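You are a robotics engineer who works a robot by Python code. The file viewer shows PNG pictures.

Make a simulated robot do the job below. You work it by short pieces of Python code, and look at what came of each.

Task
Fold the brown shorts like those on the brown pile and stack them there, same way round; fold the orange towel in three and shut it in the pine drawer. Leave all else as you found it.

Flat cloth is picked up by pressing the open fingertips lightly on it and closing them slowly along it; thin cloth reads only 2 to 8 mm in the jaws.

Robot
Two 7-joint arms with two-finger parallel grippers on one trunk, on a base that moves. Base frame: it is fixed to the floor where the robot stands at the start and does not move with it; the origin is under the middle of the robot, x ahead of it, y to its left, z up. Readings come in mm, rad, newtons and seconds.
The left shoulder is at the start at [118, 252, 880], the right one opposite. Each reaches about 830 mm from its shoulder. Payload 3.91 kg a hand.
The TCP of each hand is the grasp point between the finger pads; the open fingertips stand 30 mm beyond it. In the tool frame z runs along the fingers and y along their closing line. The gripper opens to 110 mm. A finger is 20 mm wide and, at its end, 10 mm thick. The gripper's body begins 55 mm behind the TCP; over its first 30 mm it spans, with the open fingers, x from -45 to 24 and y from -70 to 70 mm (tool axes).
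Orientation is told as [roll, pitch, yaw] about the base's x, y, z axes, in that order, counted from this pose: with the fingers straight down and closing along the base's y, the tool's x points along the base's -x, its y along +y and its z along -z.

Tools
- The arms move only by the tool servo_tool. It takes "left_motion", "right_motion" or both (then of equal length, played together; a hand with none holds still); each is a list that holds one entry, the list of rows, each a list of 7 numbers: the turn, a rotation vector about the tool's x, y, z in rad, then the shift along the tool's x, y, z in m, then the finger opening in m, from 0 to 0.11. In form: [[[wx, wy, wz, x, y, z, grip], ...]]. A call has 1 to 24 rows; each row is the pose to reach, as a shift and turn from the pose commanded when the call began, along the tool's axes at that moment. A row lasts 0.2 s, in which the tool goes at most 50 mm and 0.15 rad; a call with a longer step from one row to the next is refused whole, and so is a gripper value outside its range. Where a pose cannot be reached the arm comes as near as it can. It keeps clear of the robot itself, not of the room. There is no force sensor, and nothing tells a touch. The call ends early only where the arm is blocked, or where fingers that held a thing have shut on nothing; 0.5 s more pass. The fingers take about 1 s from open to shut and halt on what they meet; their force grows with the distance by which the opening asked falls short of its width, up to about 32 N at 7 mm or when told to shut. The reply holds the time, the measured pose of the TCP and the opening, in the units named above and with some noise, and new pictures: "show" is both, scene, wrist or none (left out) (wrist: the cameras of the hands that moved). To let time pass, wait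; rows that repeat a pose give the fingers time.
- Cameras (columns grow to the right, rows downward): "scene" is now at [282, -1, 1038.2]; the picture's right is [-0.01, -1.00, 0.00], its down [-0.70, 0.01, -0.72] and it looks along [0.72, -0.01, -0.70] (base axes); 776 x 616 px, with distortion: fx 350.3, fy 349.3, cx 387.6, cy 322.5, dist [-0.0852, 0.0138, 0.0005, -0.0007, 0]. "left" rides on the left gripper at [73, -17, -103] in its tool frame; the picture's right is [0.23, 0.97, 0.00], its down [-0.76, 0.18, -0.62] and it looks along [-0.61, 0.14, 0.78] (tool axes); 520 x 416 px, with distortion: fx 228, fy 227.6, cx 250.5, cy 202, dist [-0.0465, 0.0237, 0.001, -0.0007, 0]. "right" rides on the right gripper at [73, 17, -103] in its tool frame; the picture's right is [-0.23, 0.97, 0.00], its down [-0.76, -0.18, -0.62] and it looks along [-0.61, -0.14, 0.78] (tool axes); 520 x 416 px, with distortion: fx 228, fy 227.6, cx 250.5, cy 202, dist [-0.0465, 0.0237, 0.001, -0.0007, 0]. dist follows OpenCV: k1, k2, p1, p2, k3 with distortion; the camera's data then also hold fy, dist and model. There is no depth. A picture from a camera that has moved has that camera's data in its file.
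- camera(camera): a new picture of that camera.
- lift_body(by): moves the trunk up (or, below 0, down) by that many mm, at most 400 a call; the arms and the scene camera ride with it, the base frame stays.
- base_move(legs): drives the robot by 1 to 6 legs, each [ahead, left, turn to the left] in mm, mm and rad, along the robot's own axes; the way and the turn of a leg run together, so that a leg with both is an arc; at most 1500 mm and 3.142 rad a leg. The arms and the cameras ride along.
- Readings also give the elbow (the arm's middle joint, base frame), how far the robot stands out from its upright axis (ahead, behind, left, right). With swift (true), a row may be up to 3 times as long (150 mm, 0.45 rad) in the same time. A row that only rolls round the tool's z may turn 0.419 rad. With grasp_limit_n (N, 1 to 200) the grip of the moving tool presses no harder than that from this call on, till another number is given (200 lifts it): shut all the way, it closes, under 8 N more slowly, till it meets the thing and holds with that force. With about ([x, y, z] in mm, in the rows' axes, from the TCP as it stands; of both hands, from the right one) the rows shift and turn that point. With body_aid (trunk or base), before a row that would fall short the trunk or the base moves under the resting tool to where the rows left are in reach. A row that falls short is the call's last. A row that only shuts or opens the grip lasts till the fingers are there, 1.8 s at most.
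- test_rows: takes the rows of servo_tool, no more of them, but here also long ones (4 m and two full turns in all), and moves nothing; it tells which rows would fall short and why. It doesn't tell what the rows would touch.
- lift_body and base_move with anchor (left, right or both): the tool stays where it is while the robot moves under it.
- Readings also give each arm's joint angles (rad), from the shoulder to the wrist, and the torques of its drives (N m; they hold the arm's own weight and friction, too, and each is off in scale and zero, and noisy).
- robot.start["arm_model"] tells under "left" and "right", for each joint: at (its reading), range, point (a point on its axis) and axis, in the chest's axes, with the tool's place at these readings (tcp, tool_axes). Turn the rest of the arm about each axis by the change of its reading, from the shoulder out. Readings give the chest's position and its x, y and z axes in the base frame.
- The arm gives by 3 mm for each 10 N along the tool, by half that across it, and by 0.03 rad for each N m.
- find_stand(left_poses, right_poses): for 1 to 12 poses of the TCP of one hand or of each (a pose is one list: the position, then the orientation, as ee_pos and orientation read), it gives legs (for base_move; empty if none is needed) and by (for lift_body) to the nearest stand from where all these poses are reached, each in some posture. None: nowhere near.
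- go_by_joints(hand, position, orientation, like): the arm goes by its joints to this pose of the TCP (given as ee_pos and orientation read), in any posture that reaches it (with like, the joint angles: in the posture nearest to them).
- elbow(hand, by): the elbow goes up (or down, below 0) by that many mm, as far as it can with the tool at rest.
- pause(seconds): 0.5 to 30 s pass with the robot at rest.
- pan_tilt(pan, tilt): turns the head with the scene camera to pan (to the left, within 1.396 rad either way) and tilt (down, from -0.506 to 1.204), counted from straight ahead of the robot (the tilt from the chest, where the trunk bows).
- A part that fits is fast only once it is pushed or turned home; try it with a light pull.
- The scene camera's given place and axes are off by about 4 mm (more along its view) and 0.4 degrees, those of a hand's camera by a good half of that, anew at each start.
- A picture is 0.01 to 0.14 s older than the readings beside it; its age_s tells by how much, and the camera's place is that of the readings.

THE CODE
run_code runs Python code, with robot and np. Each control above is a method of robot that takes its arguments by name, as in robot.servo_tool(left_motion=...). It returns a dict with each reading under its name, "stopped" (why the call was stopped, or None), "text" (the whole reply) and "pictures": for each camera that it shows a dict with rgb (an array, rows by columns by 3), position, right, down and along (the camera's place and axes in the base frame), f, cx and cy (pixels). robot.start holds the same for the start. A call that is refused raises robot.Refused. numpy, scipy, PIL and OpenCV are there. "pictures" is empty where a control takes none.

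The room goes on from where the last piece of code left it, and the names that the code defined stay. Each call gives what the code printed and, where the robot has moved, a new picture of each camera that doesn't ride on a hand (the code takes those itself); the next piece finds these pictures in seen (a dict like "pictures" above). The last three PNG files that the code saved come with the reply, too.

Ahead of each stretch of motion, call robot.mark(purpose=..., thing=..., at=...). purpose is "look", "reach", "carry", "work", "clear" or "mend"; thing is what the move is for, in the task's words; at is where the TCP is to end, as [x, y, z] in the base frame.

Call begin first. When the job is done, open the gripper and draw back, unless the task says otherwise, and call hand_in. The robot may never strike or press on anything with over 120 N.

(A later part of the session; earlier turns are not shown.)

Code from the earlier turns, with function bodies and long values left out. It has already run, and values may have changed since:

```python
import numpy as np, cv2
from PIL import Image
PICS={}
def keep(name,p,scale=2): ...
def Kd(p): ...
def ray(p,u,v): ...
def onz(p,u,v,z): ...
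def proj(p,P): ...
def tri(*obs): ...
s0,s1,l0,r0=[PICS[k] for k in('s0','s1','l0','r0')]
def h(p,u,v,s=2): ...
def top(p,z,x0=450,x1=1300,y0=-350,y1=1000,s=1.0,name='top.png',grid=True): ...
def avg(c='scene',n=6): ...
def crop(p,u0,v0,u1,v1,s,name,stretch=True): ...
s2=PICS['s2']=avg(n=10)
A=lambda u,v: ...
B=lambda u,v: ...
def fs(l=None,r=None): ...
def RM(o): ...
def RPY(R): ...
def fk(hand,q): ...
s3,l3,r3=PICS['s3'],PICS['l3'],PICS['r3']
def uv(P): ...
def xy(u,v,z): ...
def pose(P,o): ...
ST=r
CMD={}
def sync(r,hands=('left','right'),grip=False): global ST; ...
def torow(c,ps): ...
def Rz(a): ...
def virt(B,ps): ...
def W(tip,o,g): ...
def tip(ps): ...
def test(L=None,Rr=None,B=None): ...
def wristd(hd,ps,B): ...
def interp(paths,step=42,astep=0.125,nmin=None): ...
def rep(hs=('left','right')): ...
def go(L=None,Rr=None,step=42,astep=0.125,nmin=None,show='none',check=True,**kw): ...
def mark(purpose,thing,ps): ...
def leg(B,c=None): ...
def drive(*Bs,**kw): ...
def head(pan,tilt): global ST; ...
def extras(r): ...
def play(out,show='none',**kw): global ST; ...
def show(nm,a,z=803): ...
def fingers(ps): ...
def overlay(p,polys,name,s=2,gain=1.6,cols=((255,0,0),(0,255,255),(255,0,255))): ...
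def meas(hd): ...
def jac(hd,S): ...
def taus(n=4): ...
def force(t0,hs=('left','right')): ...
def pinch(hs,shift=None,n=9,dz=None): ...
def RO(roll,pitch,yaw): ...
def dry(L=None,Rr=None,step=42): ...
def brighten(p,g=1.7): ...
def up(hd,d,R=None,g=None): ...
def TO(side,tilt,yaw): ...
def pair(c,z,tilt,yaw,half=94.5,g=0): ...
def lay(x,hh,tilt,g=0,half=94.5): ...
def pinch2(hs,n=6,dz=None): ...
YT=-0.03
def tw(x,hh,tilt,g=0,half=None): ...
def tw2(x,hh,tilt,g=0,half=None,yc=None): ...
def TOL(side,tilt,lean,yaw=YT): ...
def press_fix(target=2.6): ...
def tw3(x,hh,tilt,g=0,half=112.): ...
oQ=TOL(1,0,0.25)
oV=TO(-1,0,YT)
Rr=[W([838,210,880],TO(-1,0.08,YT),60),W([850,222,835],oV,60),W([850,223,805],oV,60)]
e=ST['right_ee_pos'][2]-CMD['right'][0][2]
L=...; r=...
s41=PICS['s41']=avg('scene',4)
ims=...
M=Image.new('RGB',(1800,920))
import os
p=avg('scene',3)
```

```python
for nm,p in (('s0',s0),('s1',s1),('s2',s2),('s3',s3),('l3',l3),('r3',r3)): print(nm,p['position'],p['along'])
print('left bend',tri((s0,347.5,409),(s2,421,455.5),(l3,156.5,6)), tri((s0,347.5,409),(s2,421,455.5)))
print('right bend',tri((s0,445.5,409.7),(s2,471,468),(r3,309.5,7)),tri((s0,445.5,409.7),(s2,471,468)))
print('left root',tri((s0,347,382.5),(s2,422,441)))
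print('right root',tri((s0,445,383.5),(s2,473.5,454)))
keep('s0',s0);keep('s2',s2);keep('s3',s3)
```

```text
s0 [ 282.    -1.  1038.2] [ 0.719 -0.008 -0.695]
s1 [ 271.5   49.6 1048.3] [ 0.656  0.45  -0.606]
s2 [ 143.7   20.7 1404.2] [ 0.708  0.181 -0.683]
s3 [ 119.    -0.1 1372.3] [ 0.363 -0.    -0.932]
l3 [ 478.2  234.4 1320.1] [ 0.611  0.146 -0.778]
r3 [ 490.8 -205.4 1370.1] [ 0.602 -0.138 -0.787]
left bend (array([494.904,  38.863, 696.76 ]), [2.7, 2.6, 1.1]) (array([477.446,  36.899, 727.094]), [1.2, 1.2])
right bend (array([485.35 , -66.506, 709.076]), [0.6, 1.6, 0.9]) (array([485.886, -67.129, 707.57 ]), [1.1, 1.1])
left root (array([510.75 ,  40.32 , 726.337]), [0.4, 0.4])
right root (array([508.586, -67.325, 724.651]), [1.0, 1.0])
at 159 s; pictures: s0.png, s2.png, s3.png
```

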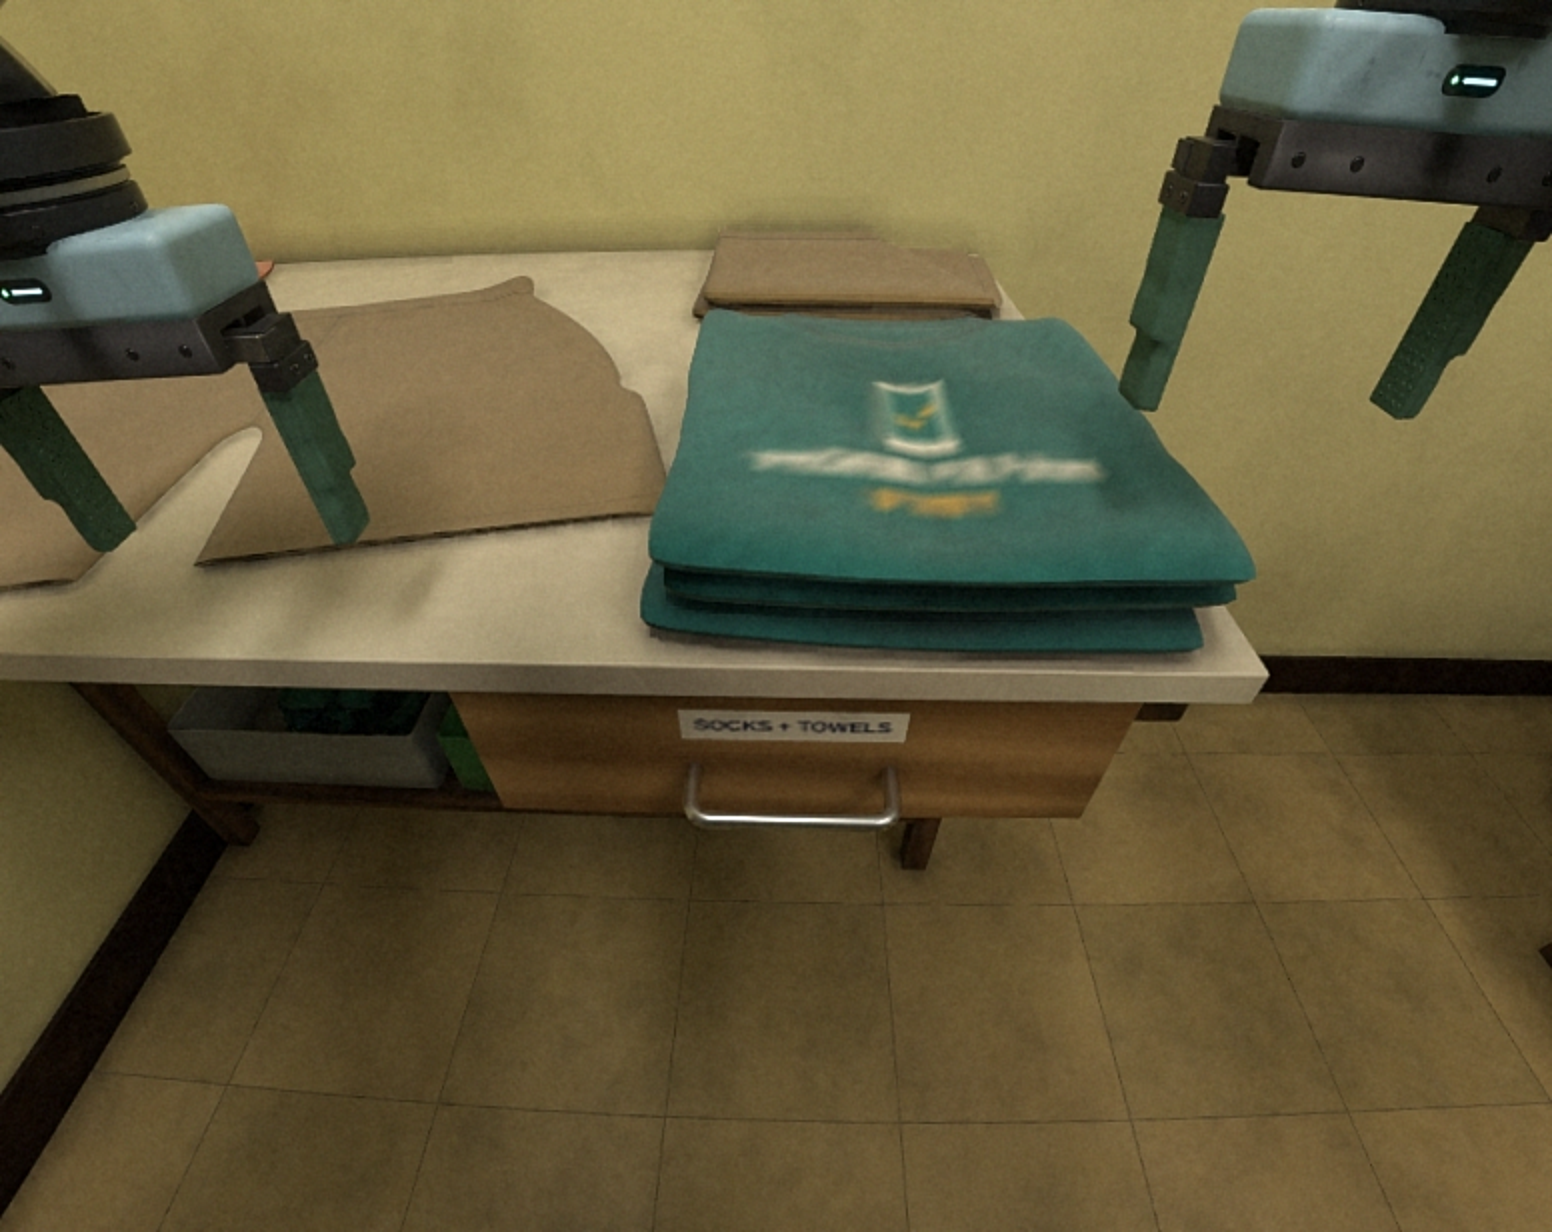

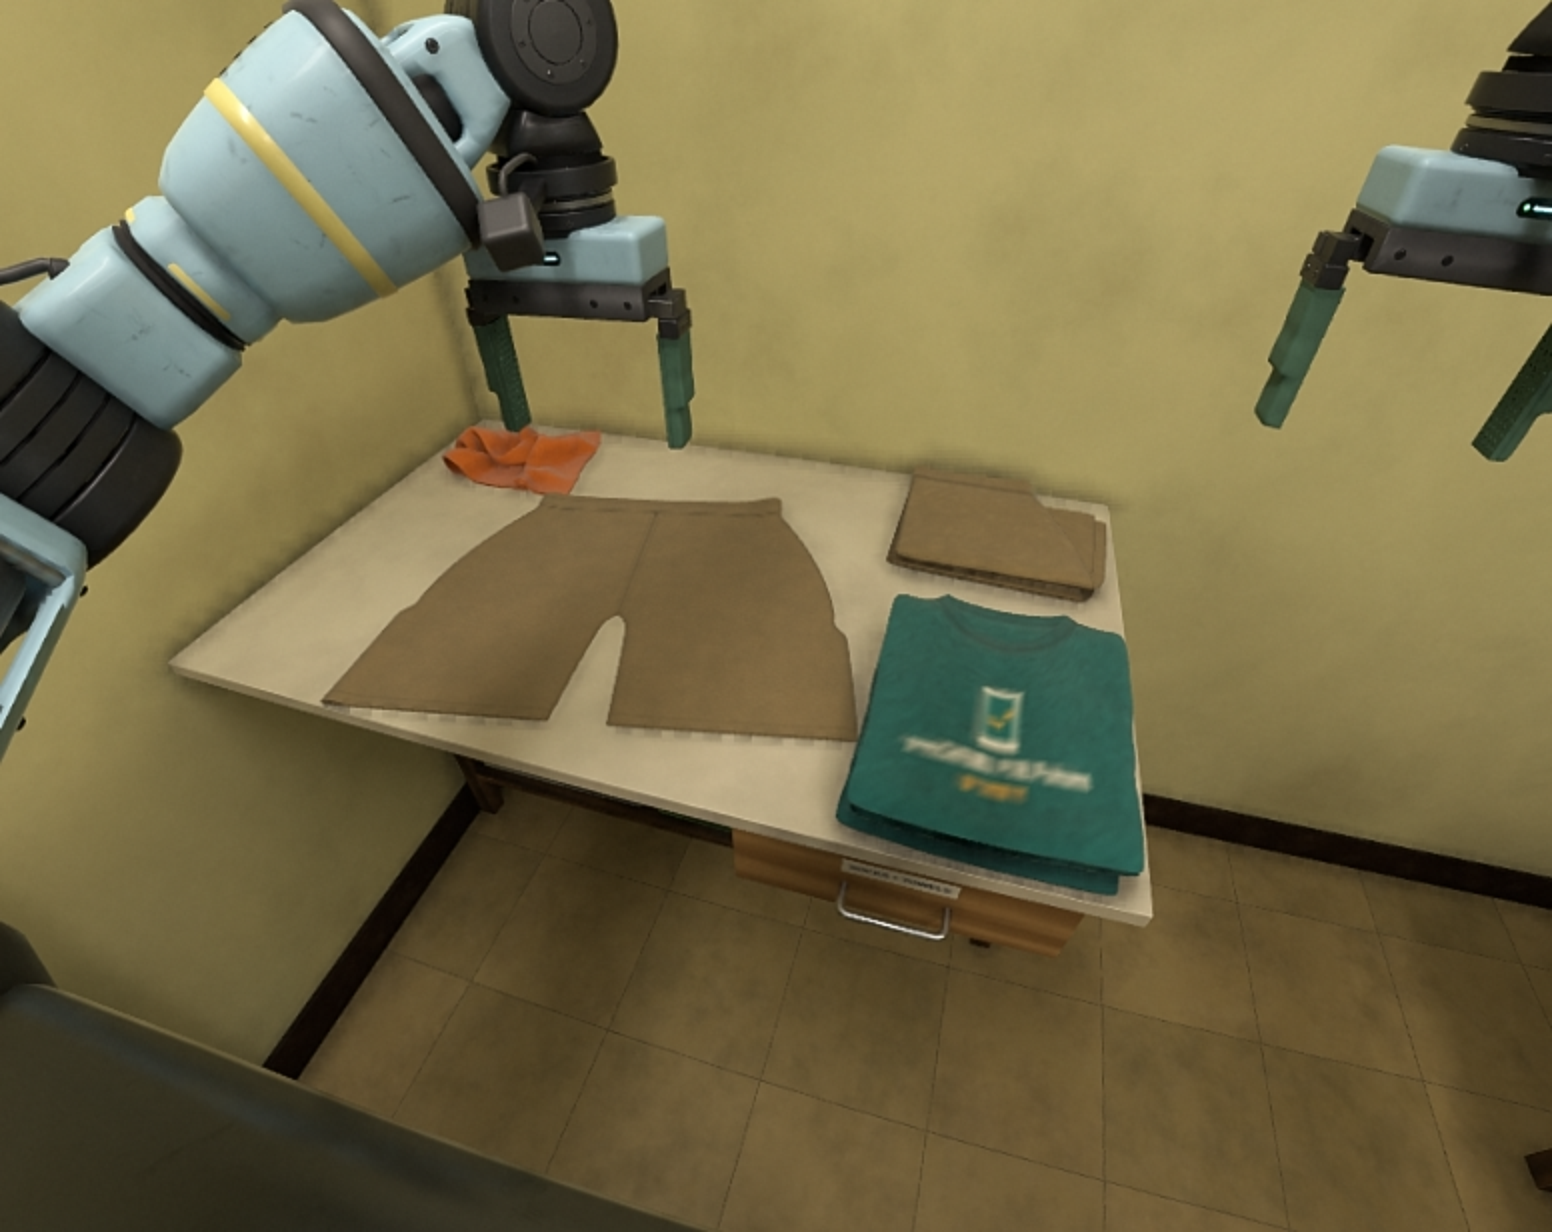

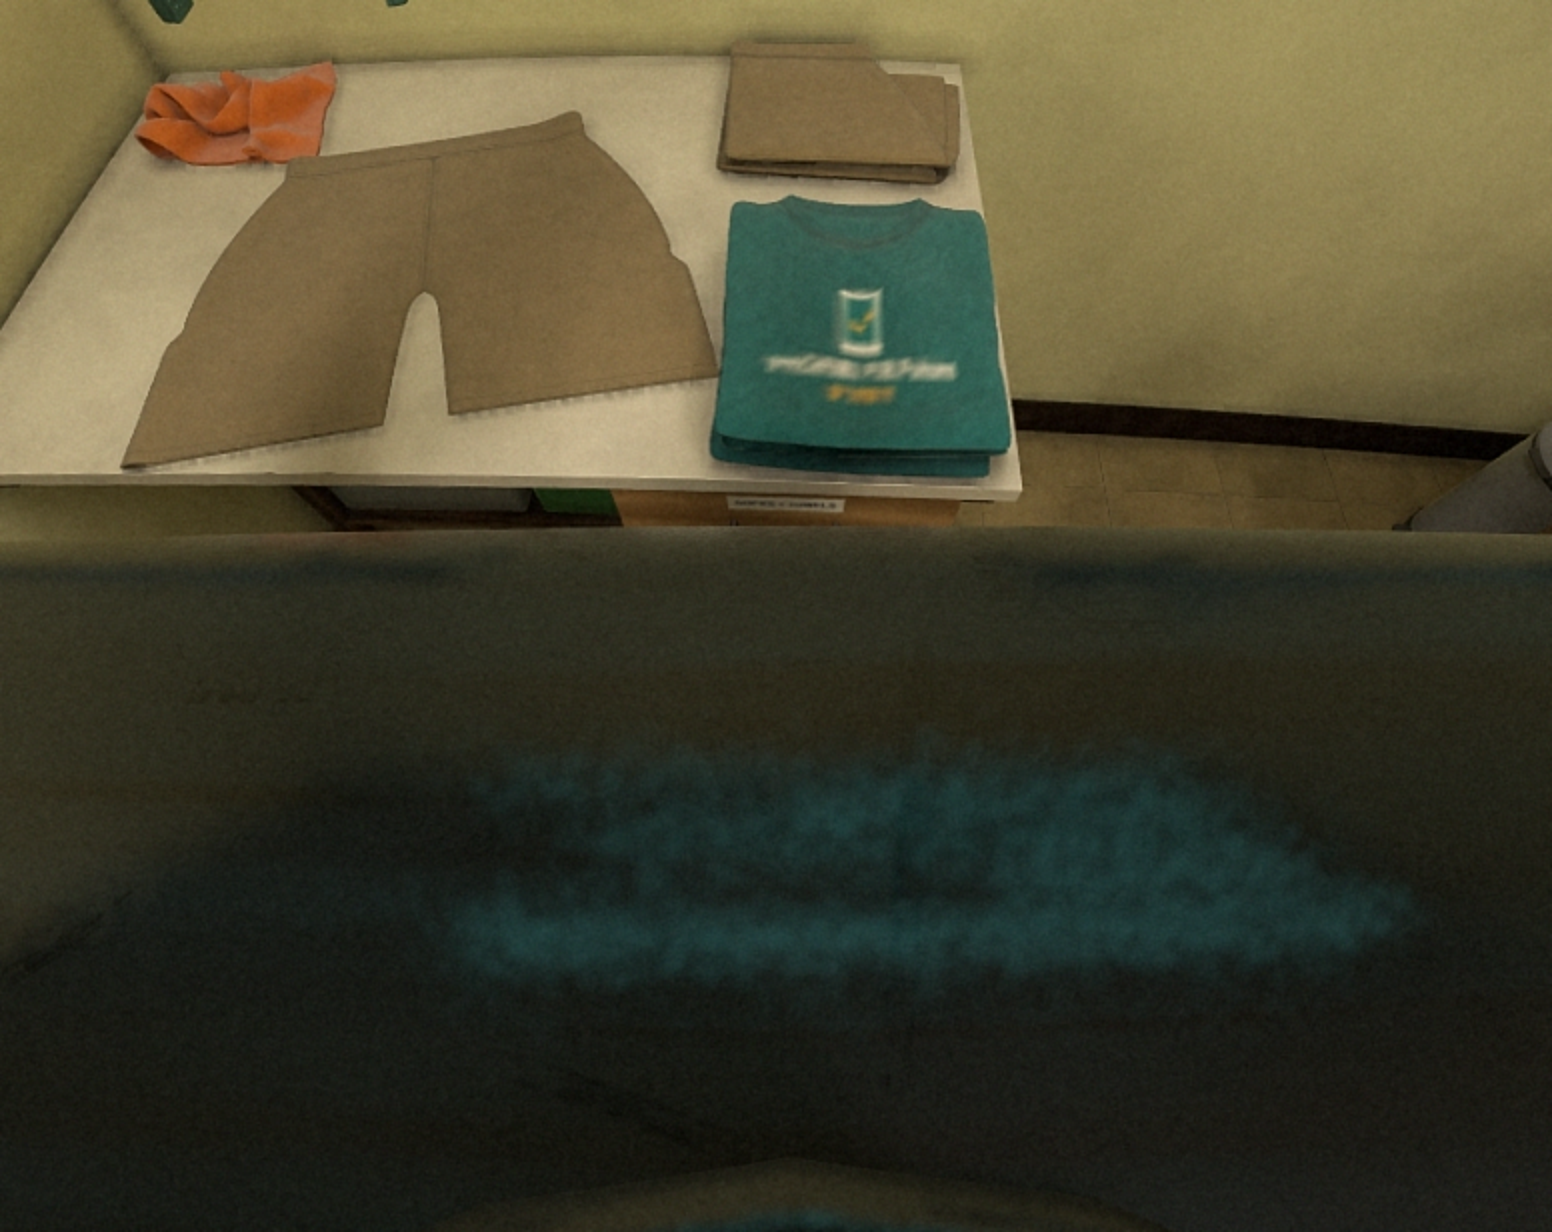

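```python
c=ST['robot x, y, heading']
def loc(f,l,z): return np.array([c[0],c[1],0])+Rz(c[2])@np.array([f,l,z],float)
# probe hip: fingers pointing down and inward, beside the body
for f in (0,80,160):
  for lean in (0.6,):
    R=TOL(-1,0.0,lean)
    rows=[W(loc(446,-300,950),TO(-1,0,YT),0),W(loc(300,-450,850),R,0),W(loc(f,-420,720),R,0)]+[W(loc(f,l,720),R,0) for l in range(-300,-90,10)]
    print(f,lean,test(None,rows)[:600]);print()
print(list(PICS))
print(robot.start['stands out'], robot.start['chest position'])
```

```text
0 0.6 right hand would fall short: row 10, 11, 12, 13, 14, 15, 16, 17, 18, 19, 20, 21, 22, 23, 24 (row 10: joint 4 at its end (1 is at the shoulder); short by 11.0 mm and 0.0 rad; no clear posture reaches the last pose from here; it does with the base 71.0 mm ahead and 71.0 to the left; with body_aid the robot looks for a place from which the rows are in reach)

80 0.6 right hand would fall short: row 8, 9, 10, 11, 12, 13, 14, 15, 16, 17, 18, 19, 20, 21, 22, 23, 24 (row 8: joint 3, 4 at its end (1 is at the shoulder); short by 8.0 mm and 0.0 rad; the last pose is in reach with the trunk moved by 50.0 mm; with body_aid the robot looks for a place from which the rows are in reach)

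160 0.6 right hand would fall short: row 11, 12, 13, 14, 15, 16, 17, 18, 19, 20, 21, 22, 23, 24 (row 11: joint 4 at its end (1 is at the shoulder); short by 6.0 mm and 0.0 rad; the last pose is in reach with the trunk moved by 50.0 mm; with body_aid the robot looks for a place from which the rows are in reach)

['s0', 'l0', 'r0', 's1', 's2', 's3', 'l3', 'r3', 's4', 'l4', 'r4', 'l5', 'r5', 'l6', 'r6', 'l7', 'r7', 's7', 'l8', 'r8', 's9', 'l9', 'r9', 's10', 'l10', 'r10', 's11', 'l11', 'r11', 's12', 'l12', 'r12', 'l13', 'r13', 's14', 'l14', 'r14', 's15', 's16', 'l16', 'r16', 's17', 'l17', 'r17', 's18', 'l18', 'r18', 's19', 'l19', 'r19', 's20', 'l20', 'r20', 's21', 'l21', 'r21', 's22', 'l22', 'r22', 's23', 'r23', 's24', 'l24', 'l25', 'l26', 's27', 'l27', 'r28', 'r29', 's30', 'l30', 'r30', 's31', 'l31', 'r31', 's32', 'l32', 'r32', 's33', 'l33', 'r33', 'r34', 'l34', 's35', 'r35', 's36', 'l36', 'r36', 'l37', 'r37', 'l38', 'r38', 's39', 'l39', 'r39', 's40', 'l40', 'r40', 's41', 'l41', 'r41', 'now']
[620.0, 320.0, 540.0, 500.0] [103.1, -0.0, 893.2]
at 159 s; pictures: scene
```

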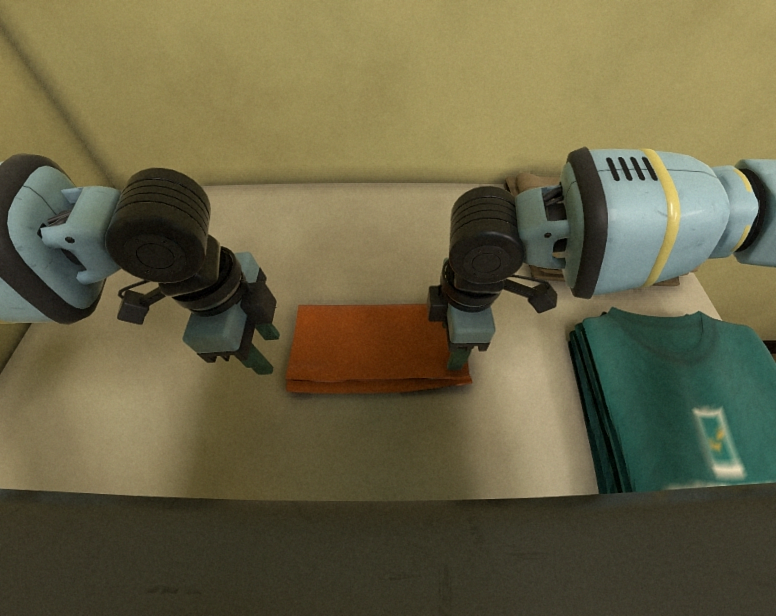

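```python
for f in (-40,40,120,200):
  for z in (680,760):
    R=TOL(-1,0.0,1.25)
    rows=[W(loc(446,-300,950),TO(-1,0,YT),0),W(loc(300,-450,800),R,0),W(loc(f,-400,z),R,0)]+[W(loc(f,l,z),R,0) for l in range(-260,-50,10)]
    t=test(None,rows); i=t.find('(')
    print(f,z,t[:45],t[i:i+140]);
```

```text
-40 680 right hand would fall short: row 2, 3, 4, 5,  (row 2: joint 3, 5 at its end (1 is at the shoulder); short by 11.0 mm and 0.052 rad; no clear posture reaches the last pose from here; it d
-40 760 right hand would fall short: row 2, 4, 5, 6,  (row 2: joint 3, 5 at its end (1 is at the shoulder); short by 11.0 mm and 0.052 rad; no clear posture reaches the last pose from here; it d
40 680 right hand would fall short: row 2, 3, 4, 5,  (row 2: joint 3, 5 at its end (1 is at the shoulder); short by 11.0 mm and 0.052 rad; another posture of the arm reaches the last pose; with
40 760 right hand would fall short: row 2, 4, 5, 6,  (row 2: joint 3, 5 at its end (1 is at the shoulder); short by 11.0 mm and 0.052 rad; the last pose is in reach with the trunk moved by 50.0
120 680 right hand would fall short: row 2, 3, 4, 5,  (row 2: joint 3, 5 at its end (1 is at the shoulder); short by 11.0 mm and 0.052 rad; another posture of the arm reaches the last pose; with
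120 760 right hand would fall short: row 2, 7, 8, 9,  (row 2: joint 3, 5 at its end (1 is at the shoulder); short by 11.0 mm and 0.052 rad; another posture of the arm reaches the last pose; with
200 680 right hand would fall short: row 2, 3, 4, 5,  (row 2: joint 3, 5 at its end (1 is at the shoulder); short by 11.0 mm and 0.052 rad; another posture of the arm reaches the last pose; with
200 760 right hand would fall short: row 2, 3, 4, 5,  (row 2: joint 3, 5 at its end (1 is at the shoulder); short by 11.0 mm and 0.052 rad; another posture of the arm reaches the last pose; with
at 159 s; pictures: scene
```

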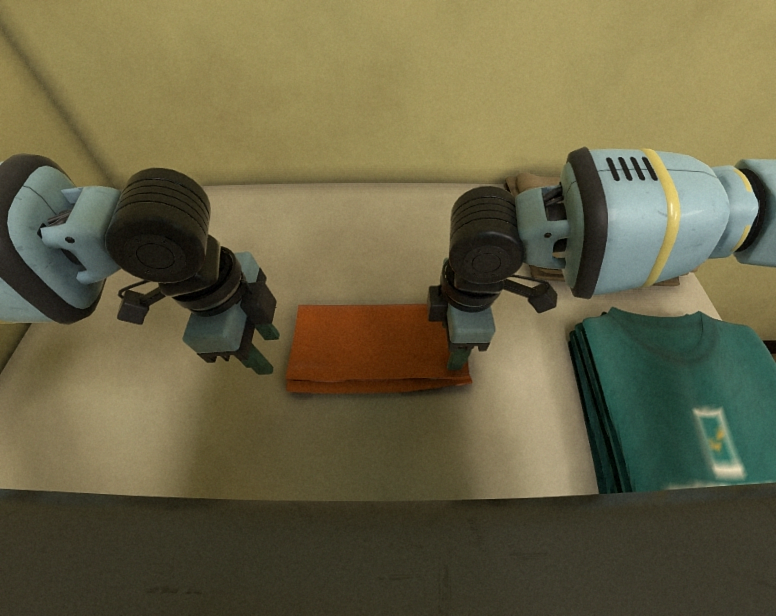

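```python
import re
for f in (-40,40,120,200):
  for z in (600,):
    R=TOL(-1,0.0,0.3)
    ls=list(range(-300,-90,10))
    rows=[W(loc(446,-400,850),TO(-1,0,YT),0),W(loc(300,-450,680),R,0),W(loc(f,-420,z),R,0)]+[W(loc(f,l,z),R,0) for l in ls]
    t=test(None,rows); i=t.find('(')
    m=re.search(r'\(row (\d+)',t)
    print(f,z,ls[int(m.group(1))-4] if m else None,t[:45],t[i:i+110]);
names=[k for k in PICS if k[0] in 'lr']
sheet=Image.new('RGB',(260*8,208*((len(names)+7)//8)))
from PIL import ImageDraw
for i,k in enumerate(names):
    im=Image.fromarray((255*(PICS[k]['rgb']/255.)**(1/1.6)).astype('u1')).resize((260,208));ImageDraw.Draw(im).text((3,3),k,fill=(255,0,0))
    sheet.paste(im,(260*(i%8),208*(i//8)))
sheet.save('sheet.png')
```

```text
-40 600 -170 right hand would fall short: row 17, 18, 19,  (row 17: the arm would meet the robot's body; short by 4.0 mm and 0.0 rad; no clear posture reaches the last p
40 600 -150 right hand would fall short: row 19, 20, 21,  (row 19: the arm would meet the robot's body; short by 6.0 mm and 0.0 rad; no clear posture reaches the last p
120 600 None every row is in reach h
200 600 None every row is in reach h
at 159 s; pictures: scene
```

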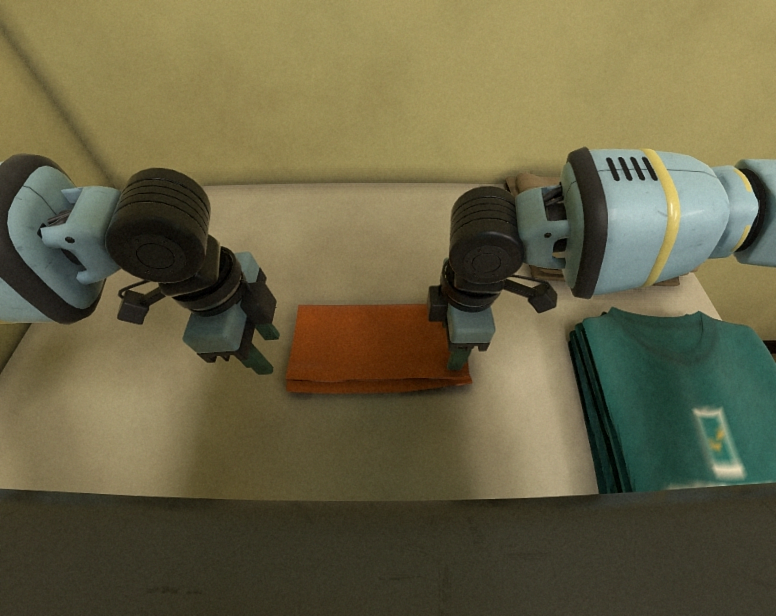

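```python
RX=np.array([np.cos(YT),np.sin(YT),0]);RY=np.array([-np.sin(YT),np.cos(YT),0])
BAR=np.array([480,-14,716.])
def hpose(d,tilt,g,dy=0,bar=None,deep=14):
    "fingers round the bar, drawer drawn out by d"
    bar=BAR if bar is None else bar
    R=TO(-1,tilt,YT);return W(bar-d*RX+dy*RY+deep*R[:,2],R,g)
for B in [(185,350,YT),(200,375,YT),(170,340,YT)]:
  for tilt in (0.8,1.0,1.2,1.4):
    rows=[W((470,120,880),TO(-1,0.3,YT),50),hpose(60,tilt,50),hpose(0,tilt,50)]+[hpose(d,tilt,0) for d in range(25,326,25)]
    t=test(None,rows,B); i=t.find('(');m=re.search(r'\(row (\d+)',t)
    print(B,tilt,(int(m.group(1))-3)*25 if m else None,t[:45],t[i:i+110])
  a,b=pair((838,332),808,0,YT,95,55)
  print('towel',test([a],[b],B)[:200],wristd('left',a,B),wristd('right',b,B))
```

```text
(185, 350, -0.03) 0.8 -50 right hand would fall short: row 1, 2, 3, 4,  (row 1: joint 4 at its end (1 is at the shoulder); short by 83.0 mm and 0.105 rad; another posture of the arm 
(185, 350, -0.03) 1.0 -50 right hand would fall short: row 1, 2, 3, 4,  (row 1: joint 4 at its end (1 is at the shoulder); short by 83.0 mm and 0.105 rad; another posture of the arm 
(185, 350, -0.03) 1.2 -50 right hand would fall short: row 1, 2, 3, 4,  (row 1: joint 4 at its end (1 is at the shoulder); short by 83.0 mm and 0.105 rad; another posture of the arm 
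(185, 350, -0.03) 1.4 -50 right hand would fall short: row 1, 2, 3, 4,  (row 1: joint 4 at its end (1 is at the shoulder); short by 83.0 mm and 0.105 rad; another posture of the arm 
towel every row is in reach 610 612
(200, 375, -0.03) 0.8 -50 right hand would fall short: row 1, 2, 3, 4,  (row 1: joint 4 at its end (1 is at the shoulder); short by 104.0 mm and 0.122 rad; another posture of the arm
(200, 375, -0.03) 1.0 -50 right hand would fall short: row 1, 2, 3, 4,  (row 1: joint 4 at its end (1 is at the shoulder); short by 104.0 mm and 0.122 rad; another posture of the arm
(200, 375, -0.03) 1.2 -50 right hand would fall short: row 1, 2, 3, 4,  (row 1: joint 4 at its end (1 is at the shoulder); short by 104.0 mm and 0.122 rad; another posture of the arm
(200, 375, -0.03) 1.4 -50 right hand would fall short: row 1, 2, 3, 4,  (row 1: joint 4 at its end (1 is at the shoulder); short by 104.0 mm and 0.122 rad; another posture of the arm
towel every row is in reach 604 592
(170, 340, -0.03) 0.8 -50 right hand would fall short: row 1, 2, 3, 4,  (row 1: joint 4 at its end (1 is at the shoulder); short by 68.0 mm and 0.087 rad; another posture of the arm 
(170, 340, -0.03) 1.0 -50 right hand would fall short: row 1, 2, 3, 4,  (row 1: joint 4 at its end (1 is at the shoulder); short by 68.0 mm and 0.087 rad; another posture of the arm 
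(170, 340, -0.03) 1.2 -50 right hand would fall short: row 1, 2, 3, 4,  (row 1: joint 4 at its end (1 is at the shoulder); short by 68.0 mm and 0.087 rad; another posture of the arm 
(170, 340, -0.03) 1.4 -50 right hand would fall short: row 1, 2, 3, 4,  (row 1: joint 4 at its end (1 is at the shoulder); short by 68.0 mm and 0.087 rad; another posture of the arm 
towel every row is in reach 622 629
at 159 s; pictures: scene
```

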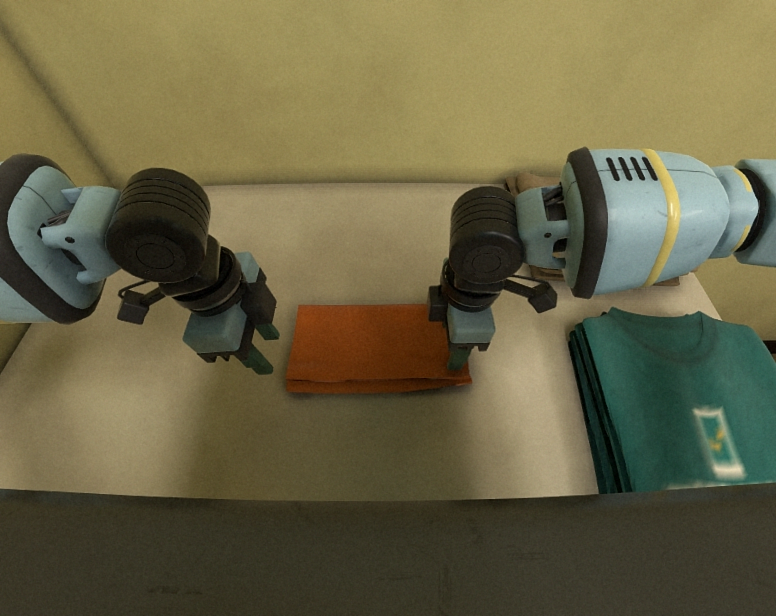

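```python
def rng(t):
    m=re.search(r'\(row (\d+)',t);i=t.find('(')
    return (t[:80].split('(')[0],t[i:i+100]) if m else 'ok'
B=(195,360,YT)
for tilt in (1.0,1.2,1.35):
    R=TO(-1,tilt,YT)
    path=[W((560,20,900),TO(-1,0,YT),40),W((462,-70,840),TOL(-1,0.05,0.2),40),W((440,-60,755),TOL(-1,0.55,0.2),40),W(BAR-45*R[:,2],R,44),hpose(0,tilt,44)]
    rows=path+[hpose(d,tilt,0) for d in range(25,326,25)]
    print(tilt,rng(test(None,rows,B)),[wristd('right',x,B) for x in rows])
a,b=pair((838,332),808,0,YT,95,55)
print('towel',test([a],[b],B)[:200],wristd('left',a,B),wristd('right',b,B))
print(robot.start['arm_model']['right']['range'])
```

```text
1.0 ok [317, 300, 275, 279, 313, 309, 308, 308, 311, 316, 322, 330, 340, 352, 365, 379, 394, 410]
1.2 ok [317, 300, 275, 323, 344, 342, 342, 344, 348, 353, 361, 369, 379, 391, 404, 417, 432, 448]
1.35 ok [317, 300, 275, 359, 371, 370, 371, 373, 377, 383, 390, 399, 408, 420, 432, 445, 460, 475]
towel every row is in reach 604 600
[[-1.15192, 2.96706], [-0.40143, 2.56563], [-2.56563, 2.56563], [0.03491, 2.51327], [-2.86234, 2.86234], [-2.00713, 2.00713], [-3.00197, 3.00197]]
at 159 s; pictures: scene
```

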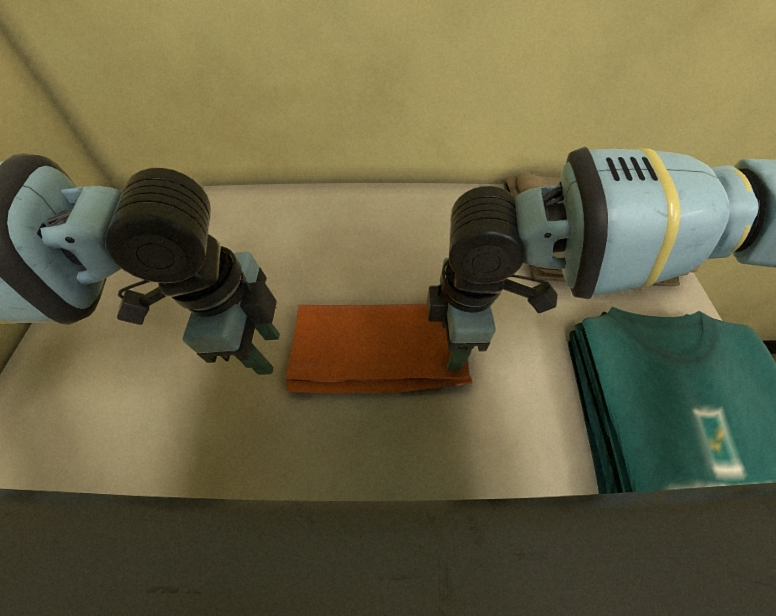

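```python
e=up('right',[0,0,75],g=44)
mark('clear','orange towel',e)
go(None,[up('right',[0,0,20],g=60),e],step=[25,42])
S1=(195,360,YT)
mark('reach','pine drawer',e[0]+[S1[0]-404,S1[1]-335,0])
drive(S1)
s42=avg('scene',4);keep('s42',s42)
```

```text
t 159.8 right tip [849.4 221.4 879.4] err [-0.5 -1.5 -0.6] rpy [0.002 0.002 1.541] grip 44.0 elbow [760.0, -68.2, 1157.9] q [2.248, 0.52, -1.815, 1.95, 1.656, -1.37, -0.171] tau [15.63, -0.01, 8.01, -1.12, -0.22, 0.0, -0.15]
base [191.0, 363.3, -0.028] dt 1.5 None [] chest [239.6, 361.1, 1122.7] out [500.0, 300.0, 540.0, 460.0]
t 161.3 left tip [609.3 506.5 862. ] err [0. 0. 0.] rpy [ 0.009 -0.117 -1.599] grip 40.0 elbow [523.9, 827.1, 1098.9] q [2.025, 0.82, -1.628, 2.166, 1.513, -1.396, -0.222] tau [15.11, -0.13, 7.71, -1.0, -0.09, -0.16, -0.01]
t 161.3 right tip [634.2 248.6 881.4] err [0. 0. 0.] rpy [-0.003  0.002  1.543] grip 44.0 elbow [548.1, -41.0, 1159.2] q [2.248, 0.52, -1.815, 1.951, 1.655, -1.372, -0.171] tau [16.09, -0.06, 7.82, -1.58, -0.23, -0.06, -0.07]
at 161 s; pictures: scene, s42.png
```

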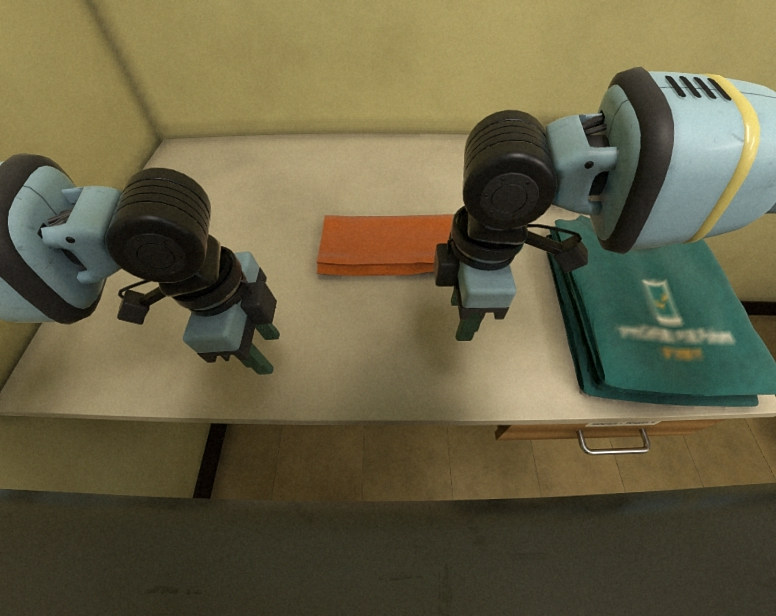

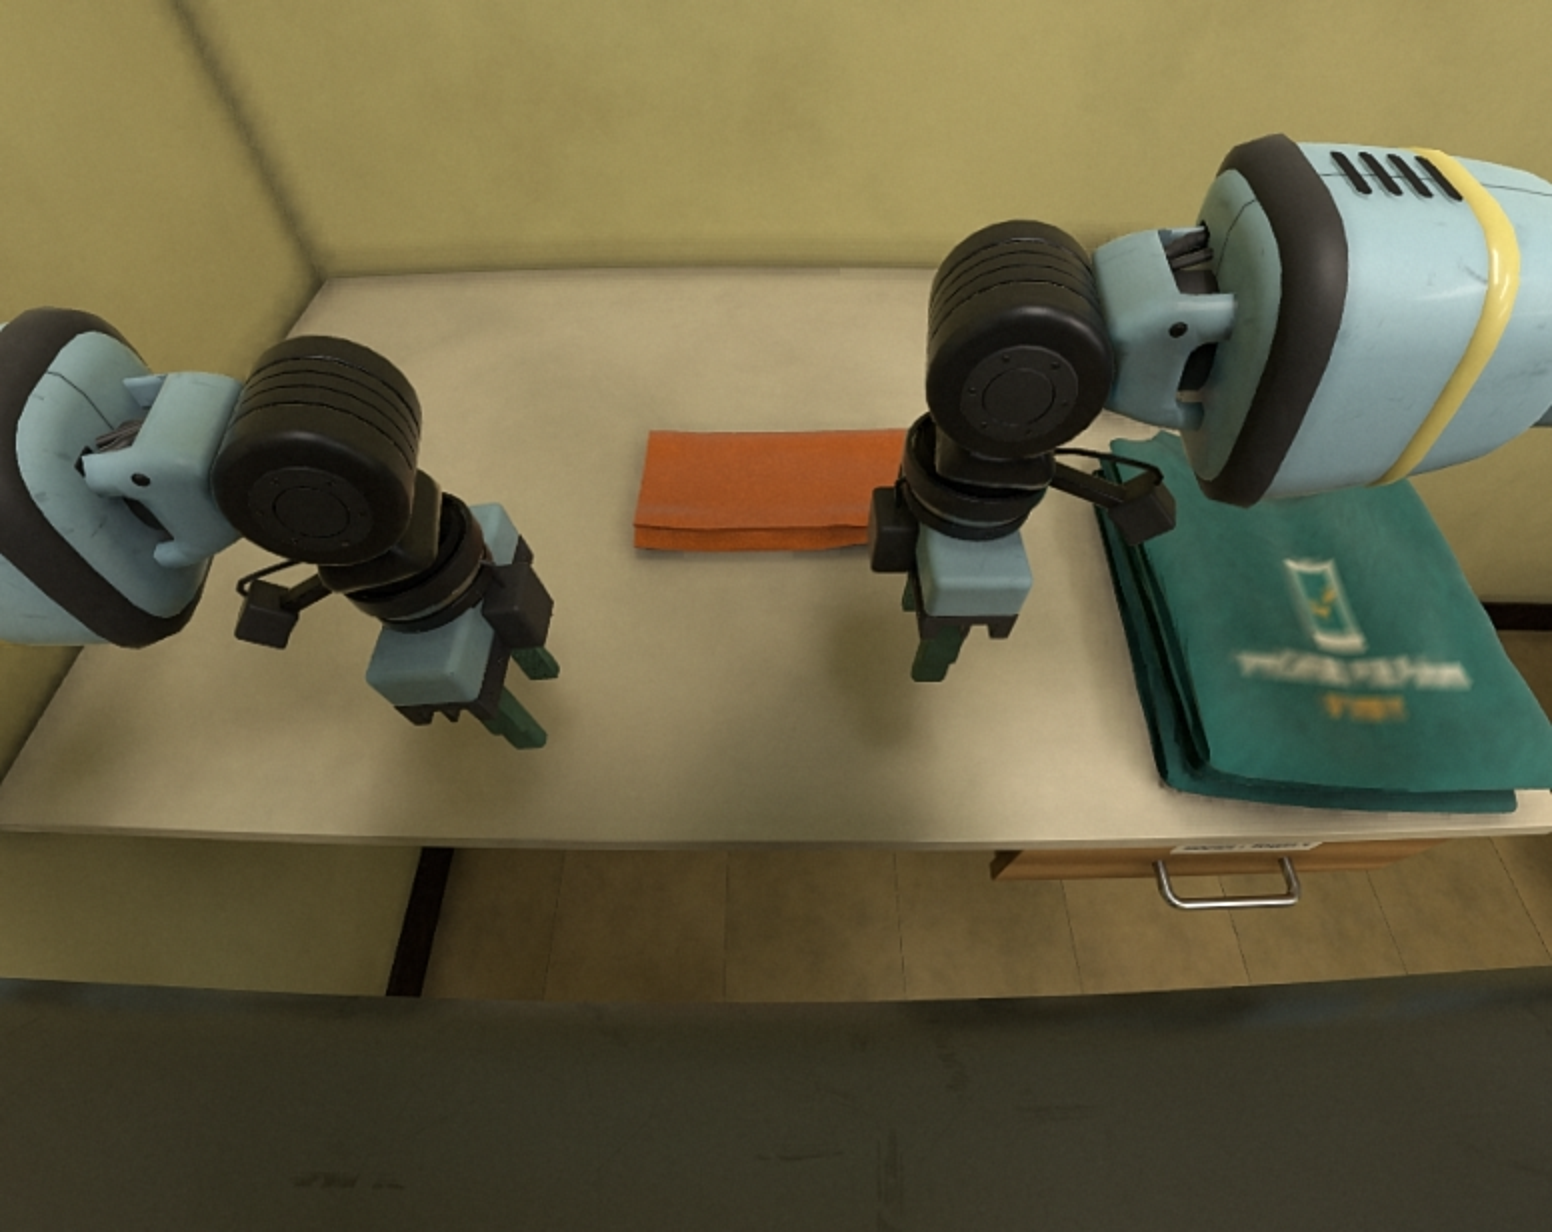

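```python
crop(s42,480,405,760,475,6,'c1.png');crop(s0,215,335,585,425,4,'c2.png')
print(s42['position'])
print('left root',tri((s0,347,382.5),(s2,422,441),h(s42,1159,862)))
print('right root',tri((s0,445,383.5),(s2,473.5,454),h(s42,1285,859)))
print('left bend',tri((s0,347.5,409),(s2,421,455.5),h(s42,1171,901)))
print('right bend',tri((s0,445.5,409.7),(s2,471,468),h(s42,1293,899)))
print('front bottom-left',tri(h(s0,503,808),h(s2,737,875),h(s42,993,880)))
```

```text
[ 381.7  356.6 1270.5]
left root (array([520.137,  41.131, 713.054]), [1.3, 1.9, 1.7])
right root (array([516.259, -69.4  , 713.271]), [1.1, 1.8, 1.0])
left bend (array([489.473,  37.967, 707.632]), [2.3, 2.0, 2.2])
right bend (array([485.476, -67.045, 708.539]), [1.1, 1.1, 0.3])
front bottom-left (array([524.756, 165.363, 664.03 ]), [2.3, 1.9, 2.1])
at 161 s; pictures: c1.png, c2.png
```

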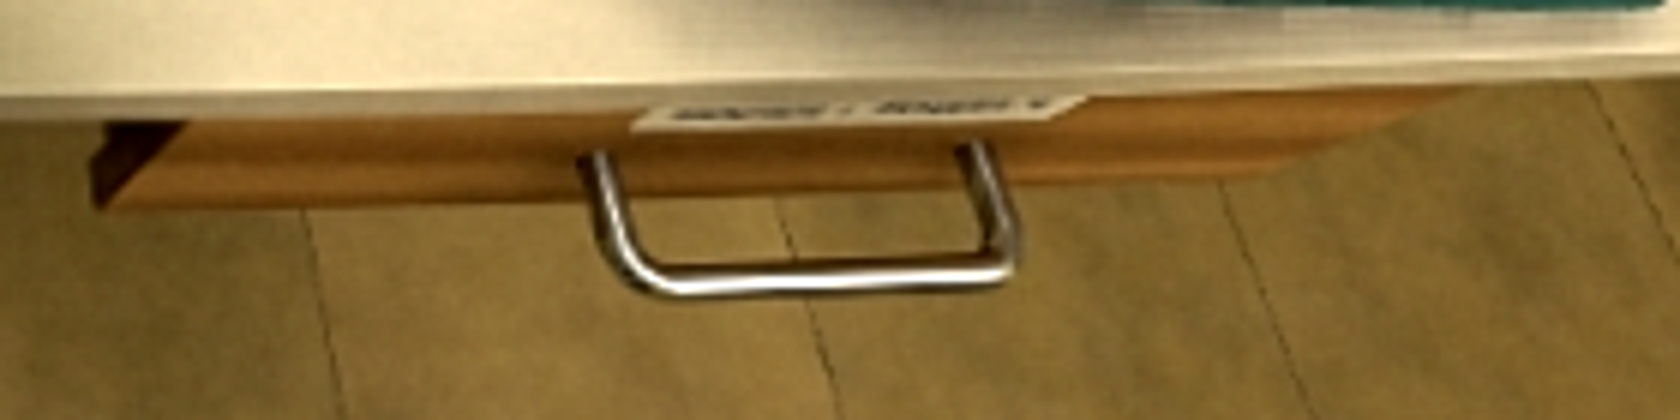

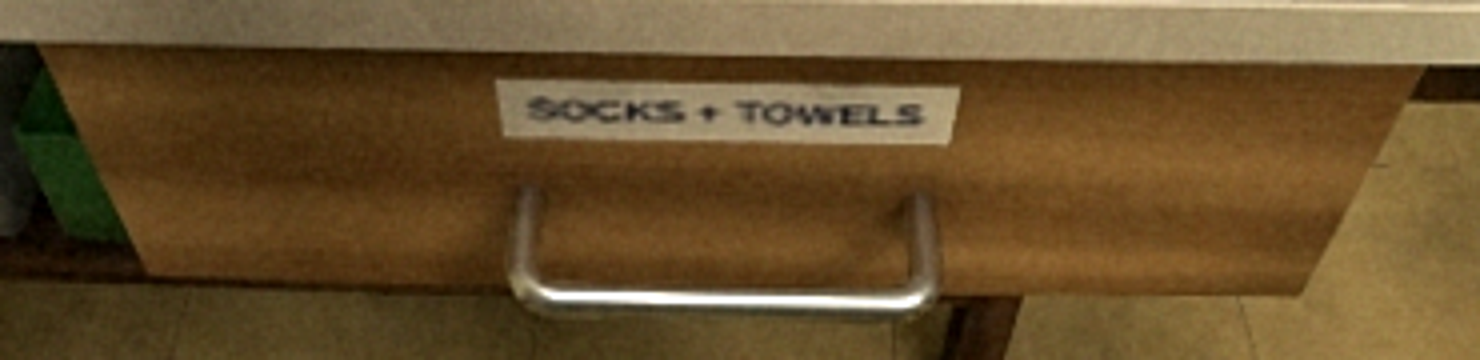

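```python
BAR=np.array([484,-15,709.])
TL=1.2;R=TO(-1,TL,YT)
path=[W((562,30,905),TO(-1,0,YT),40),W((455,-65,850),TOL(-1,0.08,0.2),40),W((432,-58,760),TOL(-1,0.58,0.2),40),W(BAR-42*R[:,2],R,44)]
out=interp({'right':path})
for ps in out['right']: print(tip(ps).round(),wristd('right',ps,ST['robot x, y, heading']))
print(dry(None,path))
```

```text
[629. 206. 891.] 391
[620. 166. 898.] 375
[608. 128. 902.] 359
[594.  92. 904.] 345
[578.  59. 905.] 333
[561.  29. 905.] 322
[538.  -2. 899.] 309
[507. -32. 886.] 297
[476. -56. 869.] 291
[456. -65. 851.] 290
[446. -65. 831.] 274
[438. -63. 807.] 264
[433. -61. 784.] 263
[431. -59. 765.] 268
[434. -56. 753.] 274
[436. -51. 743.] 281
[439. -44. 734.] 291
[441. -36. 728.] 303
[443. -25. 724.] 317
[445. -14. 724.] 331
(20, 'every row is in reach')
at 161 s; pictures: scene
```

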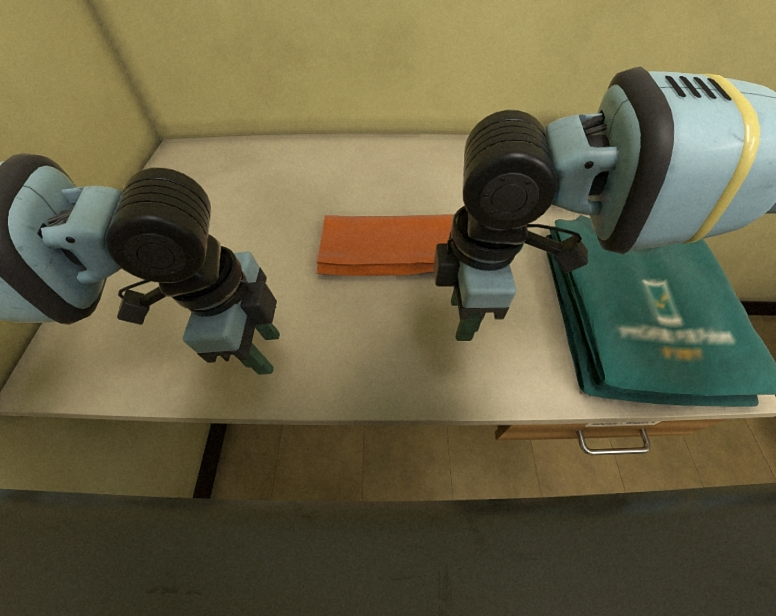

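```python
mark('reach','pine drawer',path[-1])
go(None,path)
r43=avg('right',4);keep('r43',r43)
s43=avg('scene',3);PICS['s43']=s43
def barpts(b,half=45): return np.array([b-half*RY,b+half*RY])
overlay(r43,[[barpts(BAR)],fingers(meas('right'))],'r43.png',s=3)
```

```text
t 168.9 right tip [447.2 -13.5 723.3] err [ 2.3  0.3 -1. ] rpy [-1.201 -0.002  1.543] grip 44.0 elbow [265.0, -215.1, 1030.1] q [0.942, 1.395, -2.07, 2.248, -1.281, -1.415, 0.73] tau [0.12, 9.36, 0.78, 3.88, -0.89, -0.73, -0.08]
at 169 s; pictures: scene, r43.png
```

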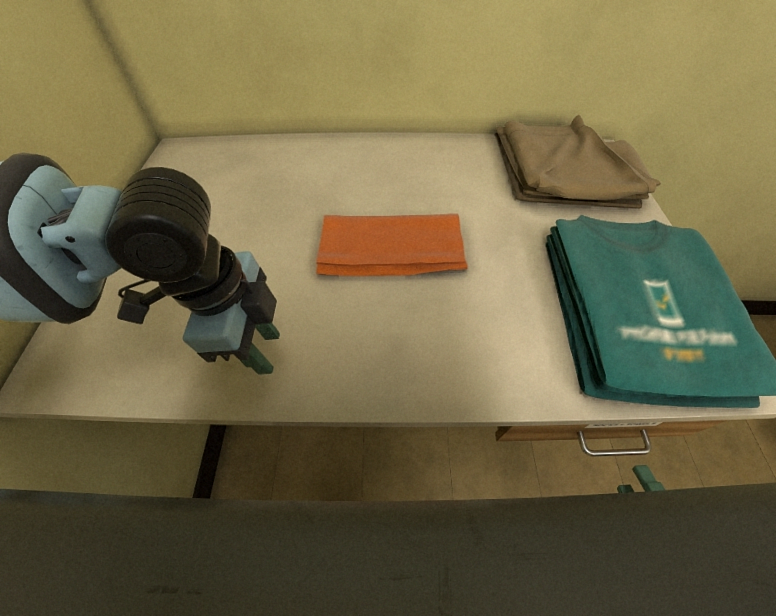

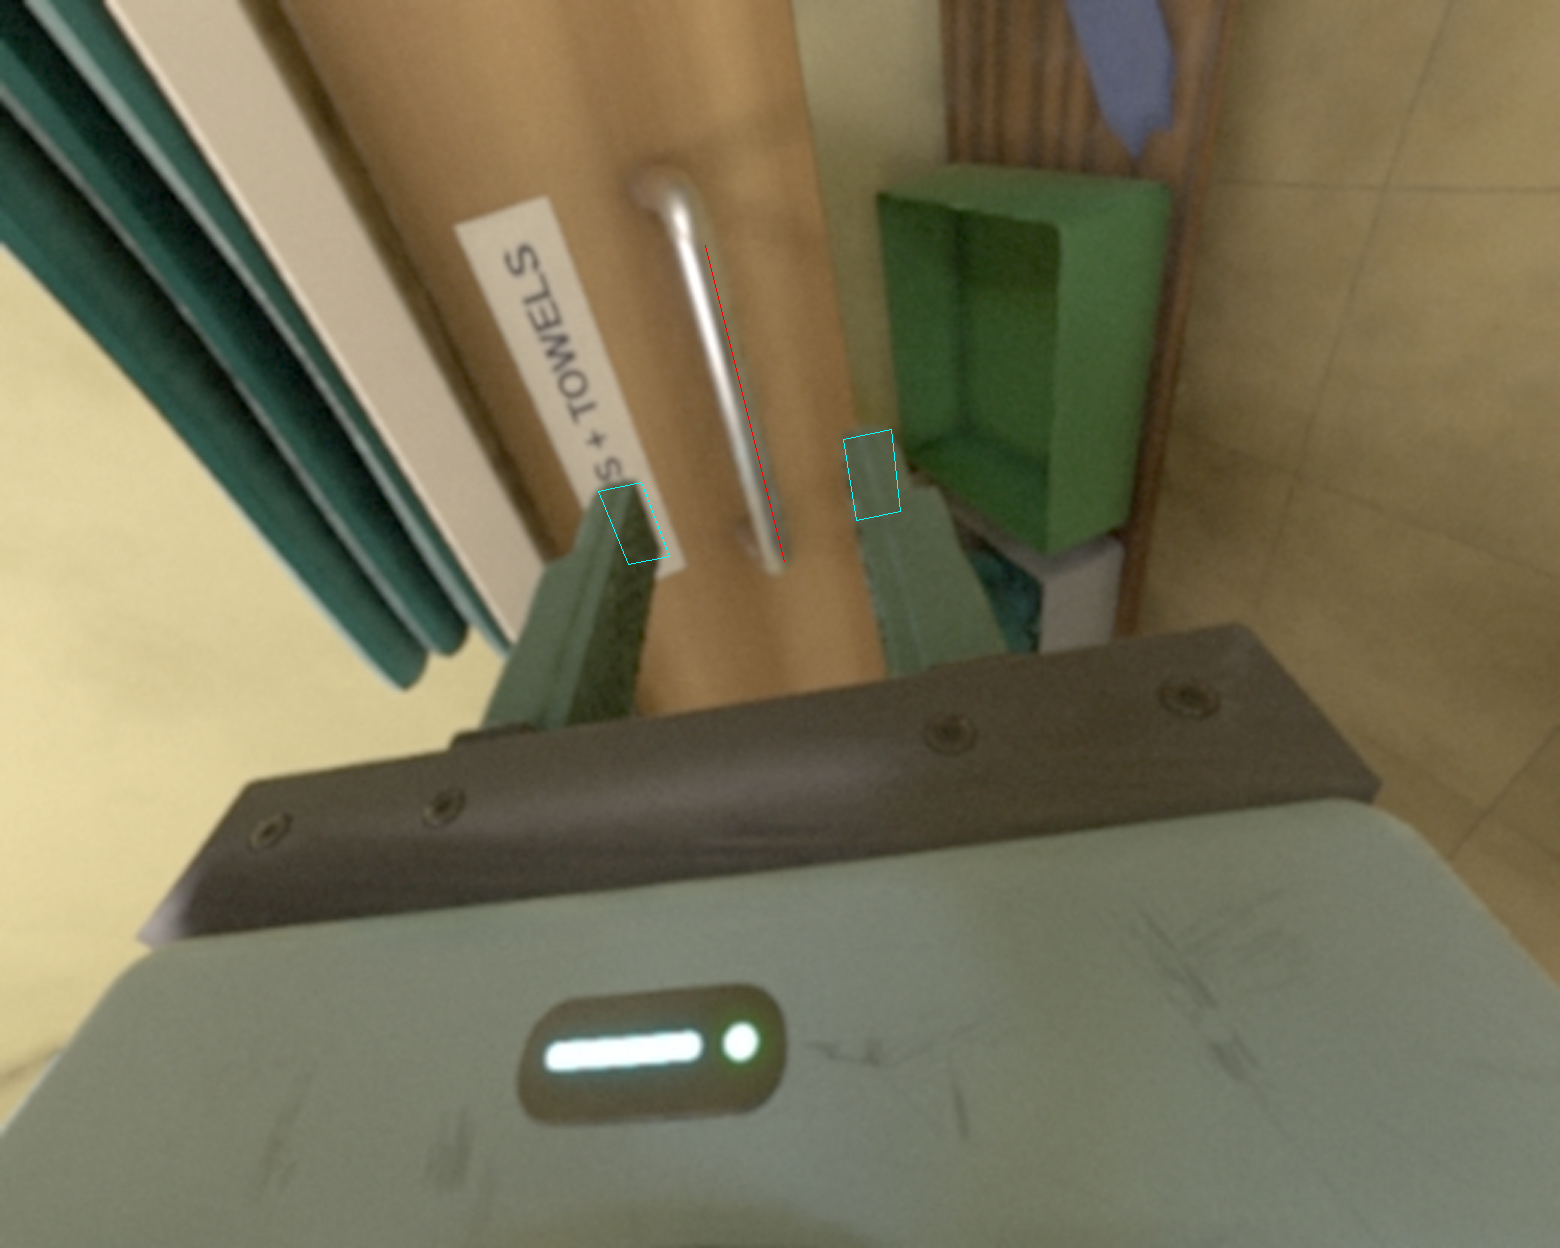

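```python
s43=avg('scene',12);PICS['s43']=s43
crop(s43,480,105,680,225,7,'c1.png');crop(s43,300,200,490,290,7,'c2.png')
top(s43,812,700,1000,140,520,3,'top.png')
print(tri(h(r43,655,190,3),(s0,445,383.5),h(s42,1285,859)))
print(tri(h(r43,686,205,3),(s0,445.5,409.7),h(s42,1293,899)))
```

```text
(array([518.633, -70.979, 709.647]), [1.2, 1.8, 1.6])
(array([485.697, -67.083, 709.411]), [1.6, 1.2, 0.4])
at 169 s; pictures: c1.png, c2.png, top.png
```

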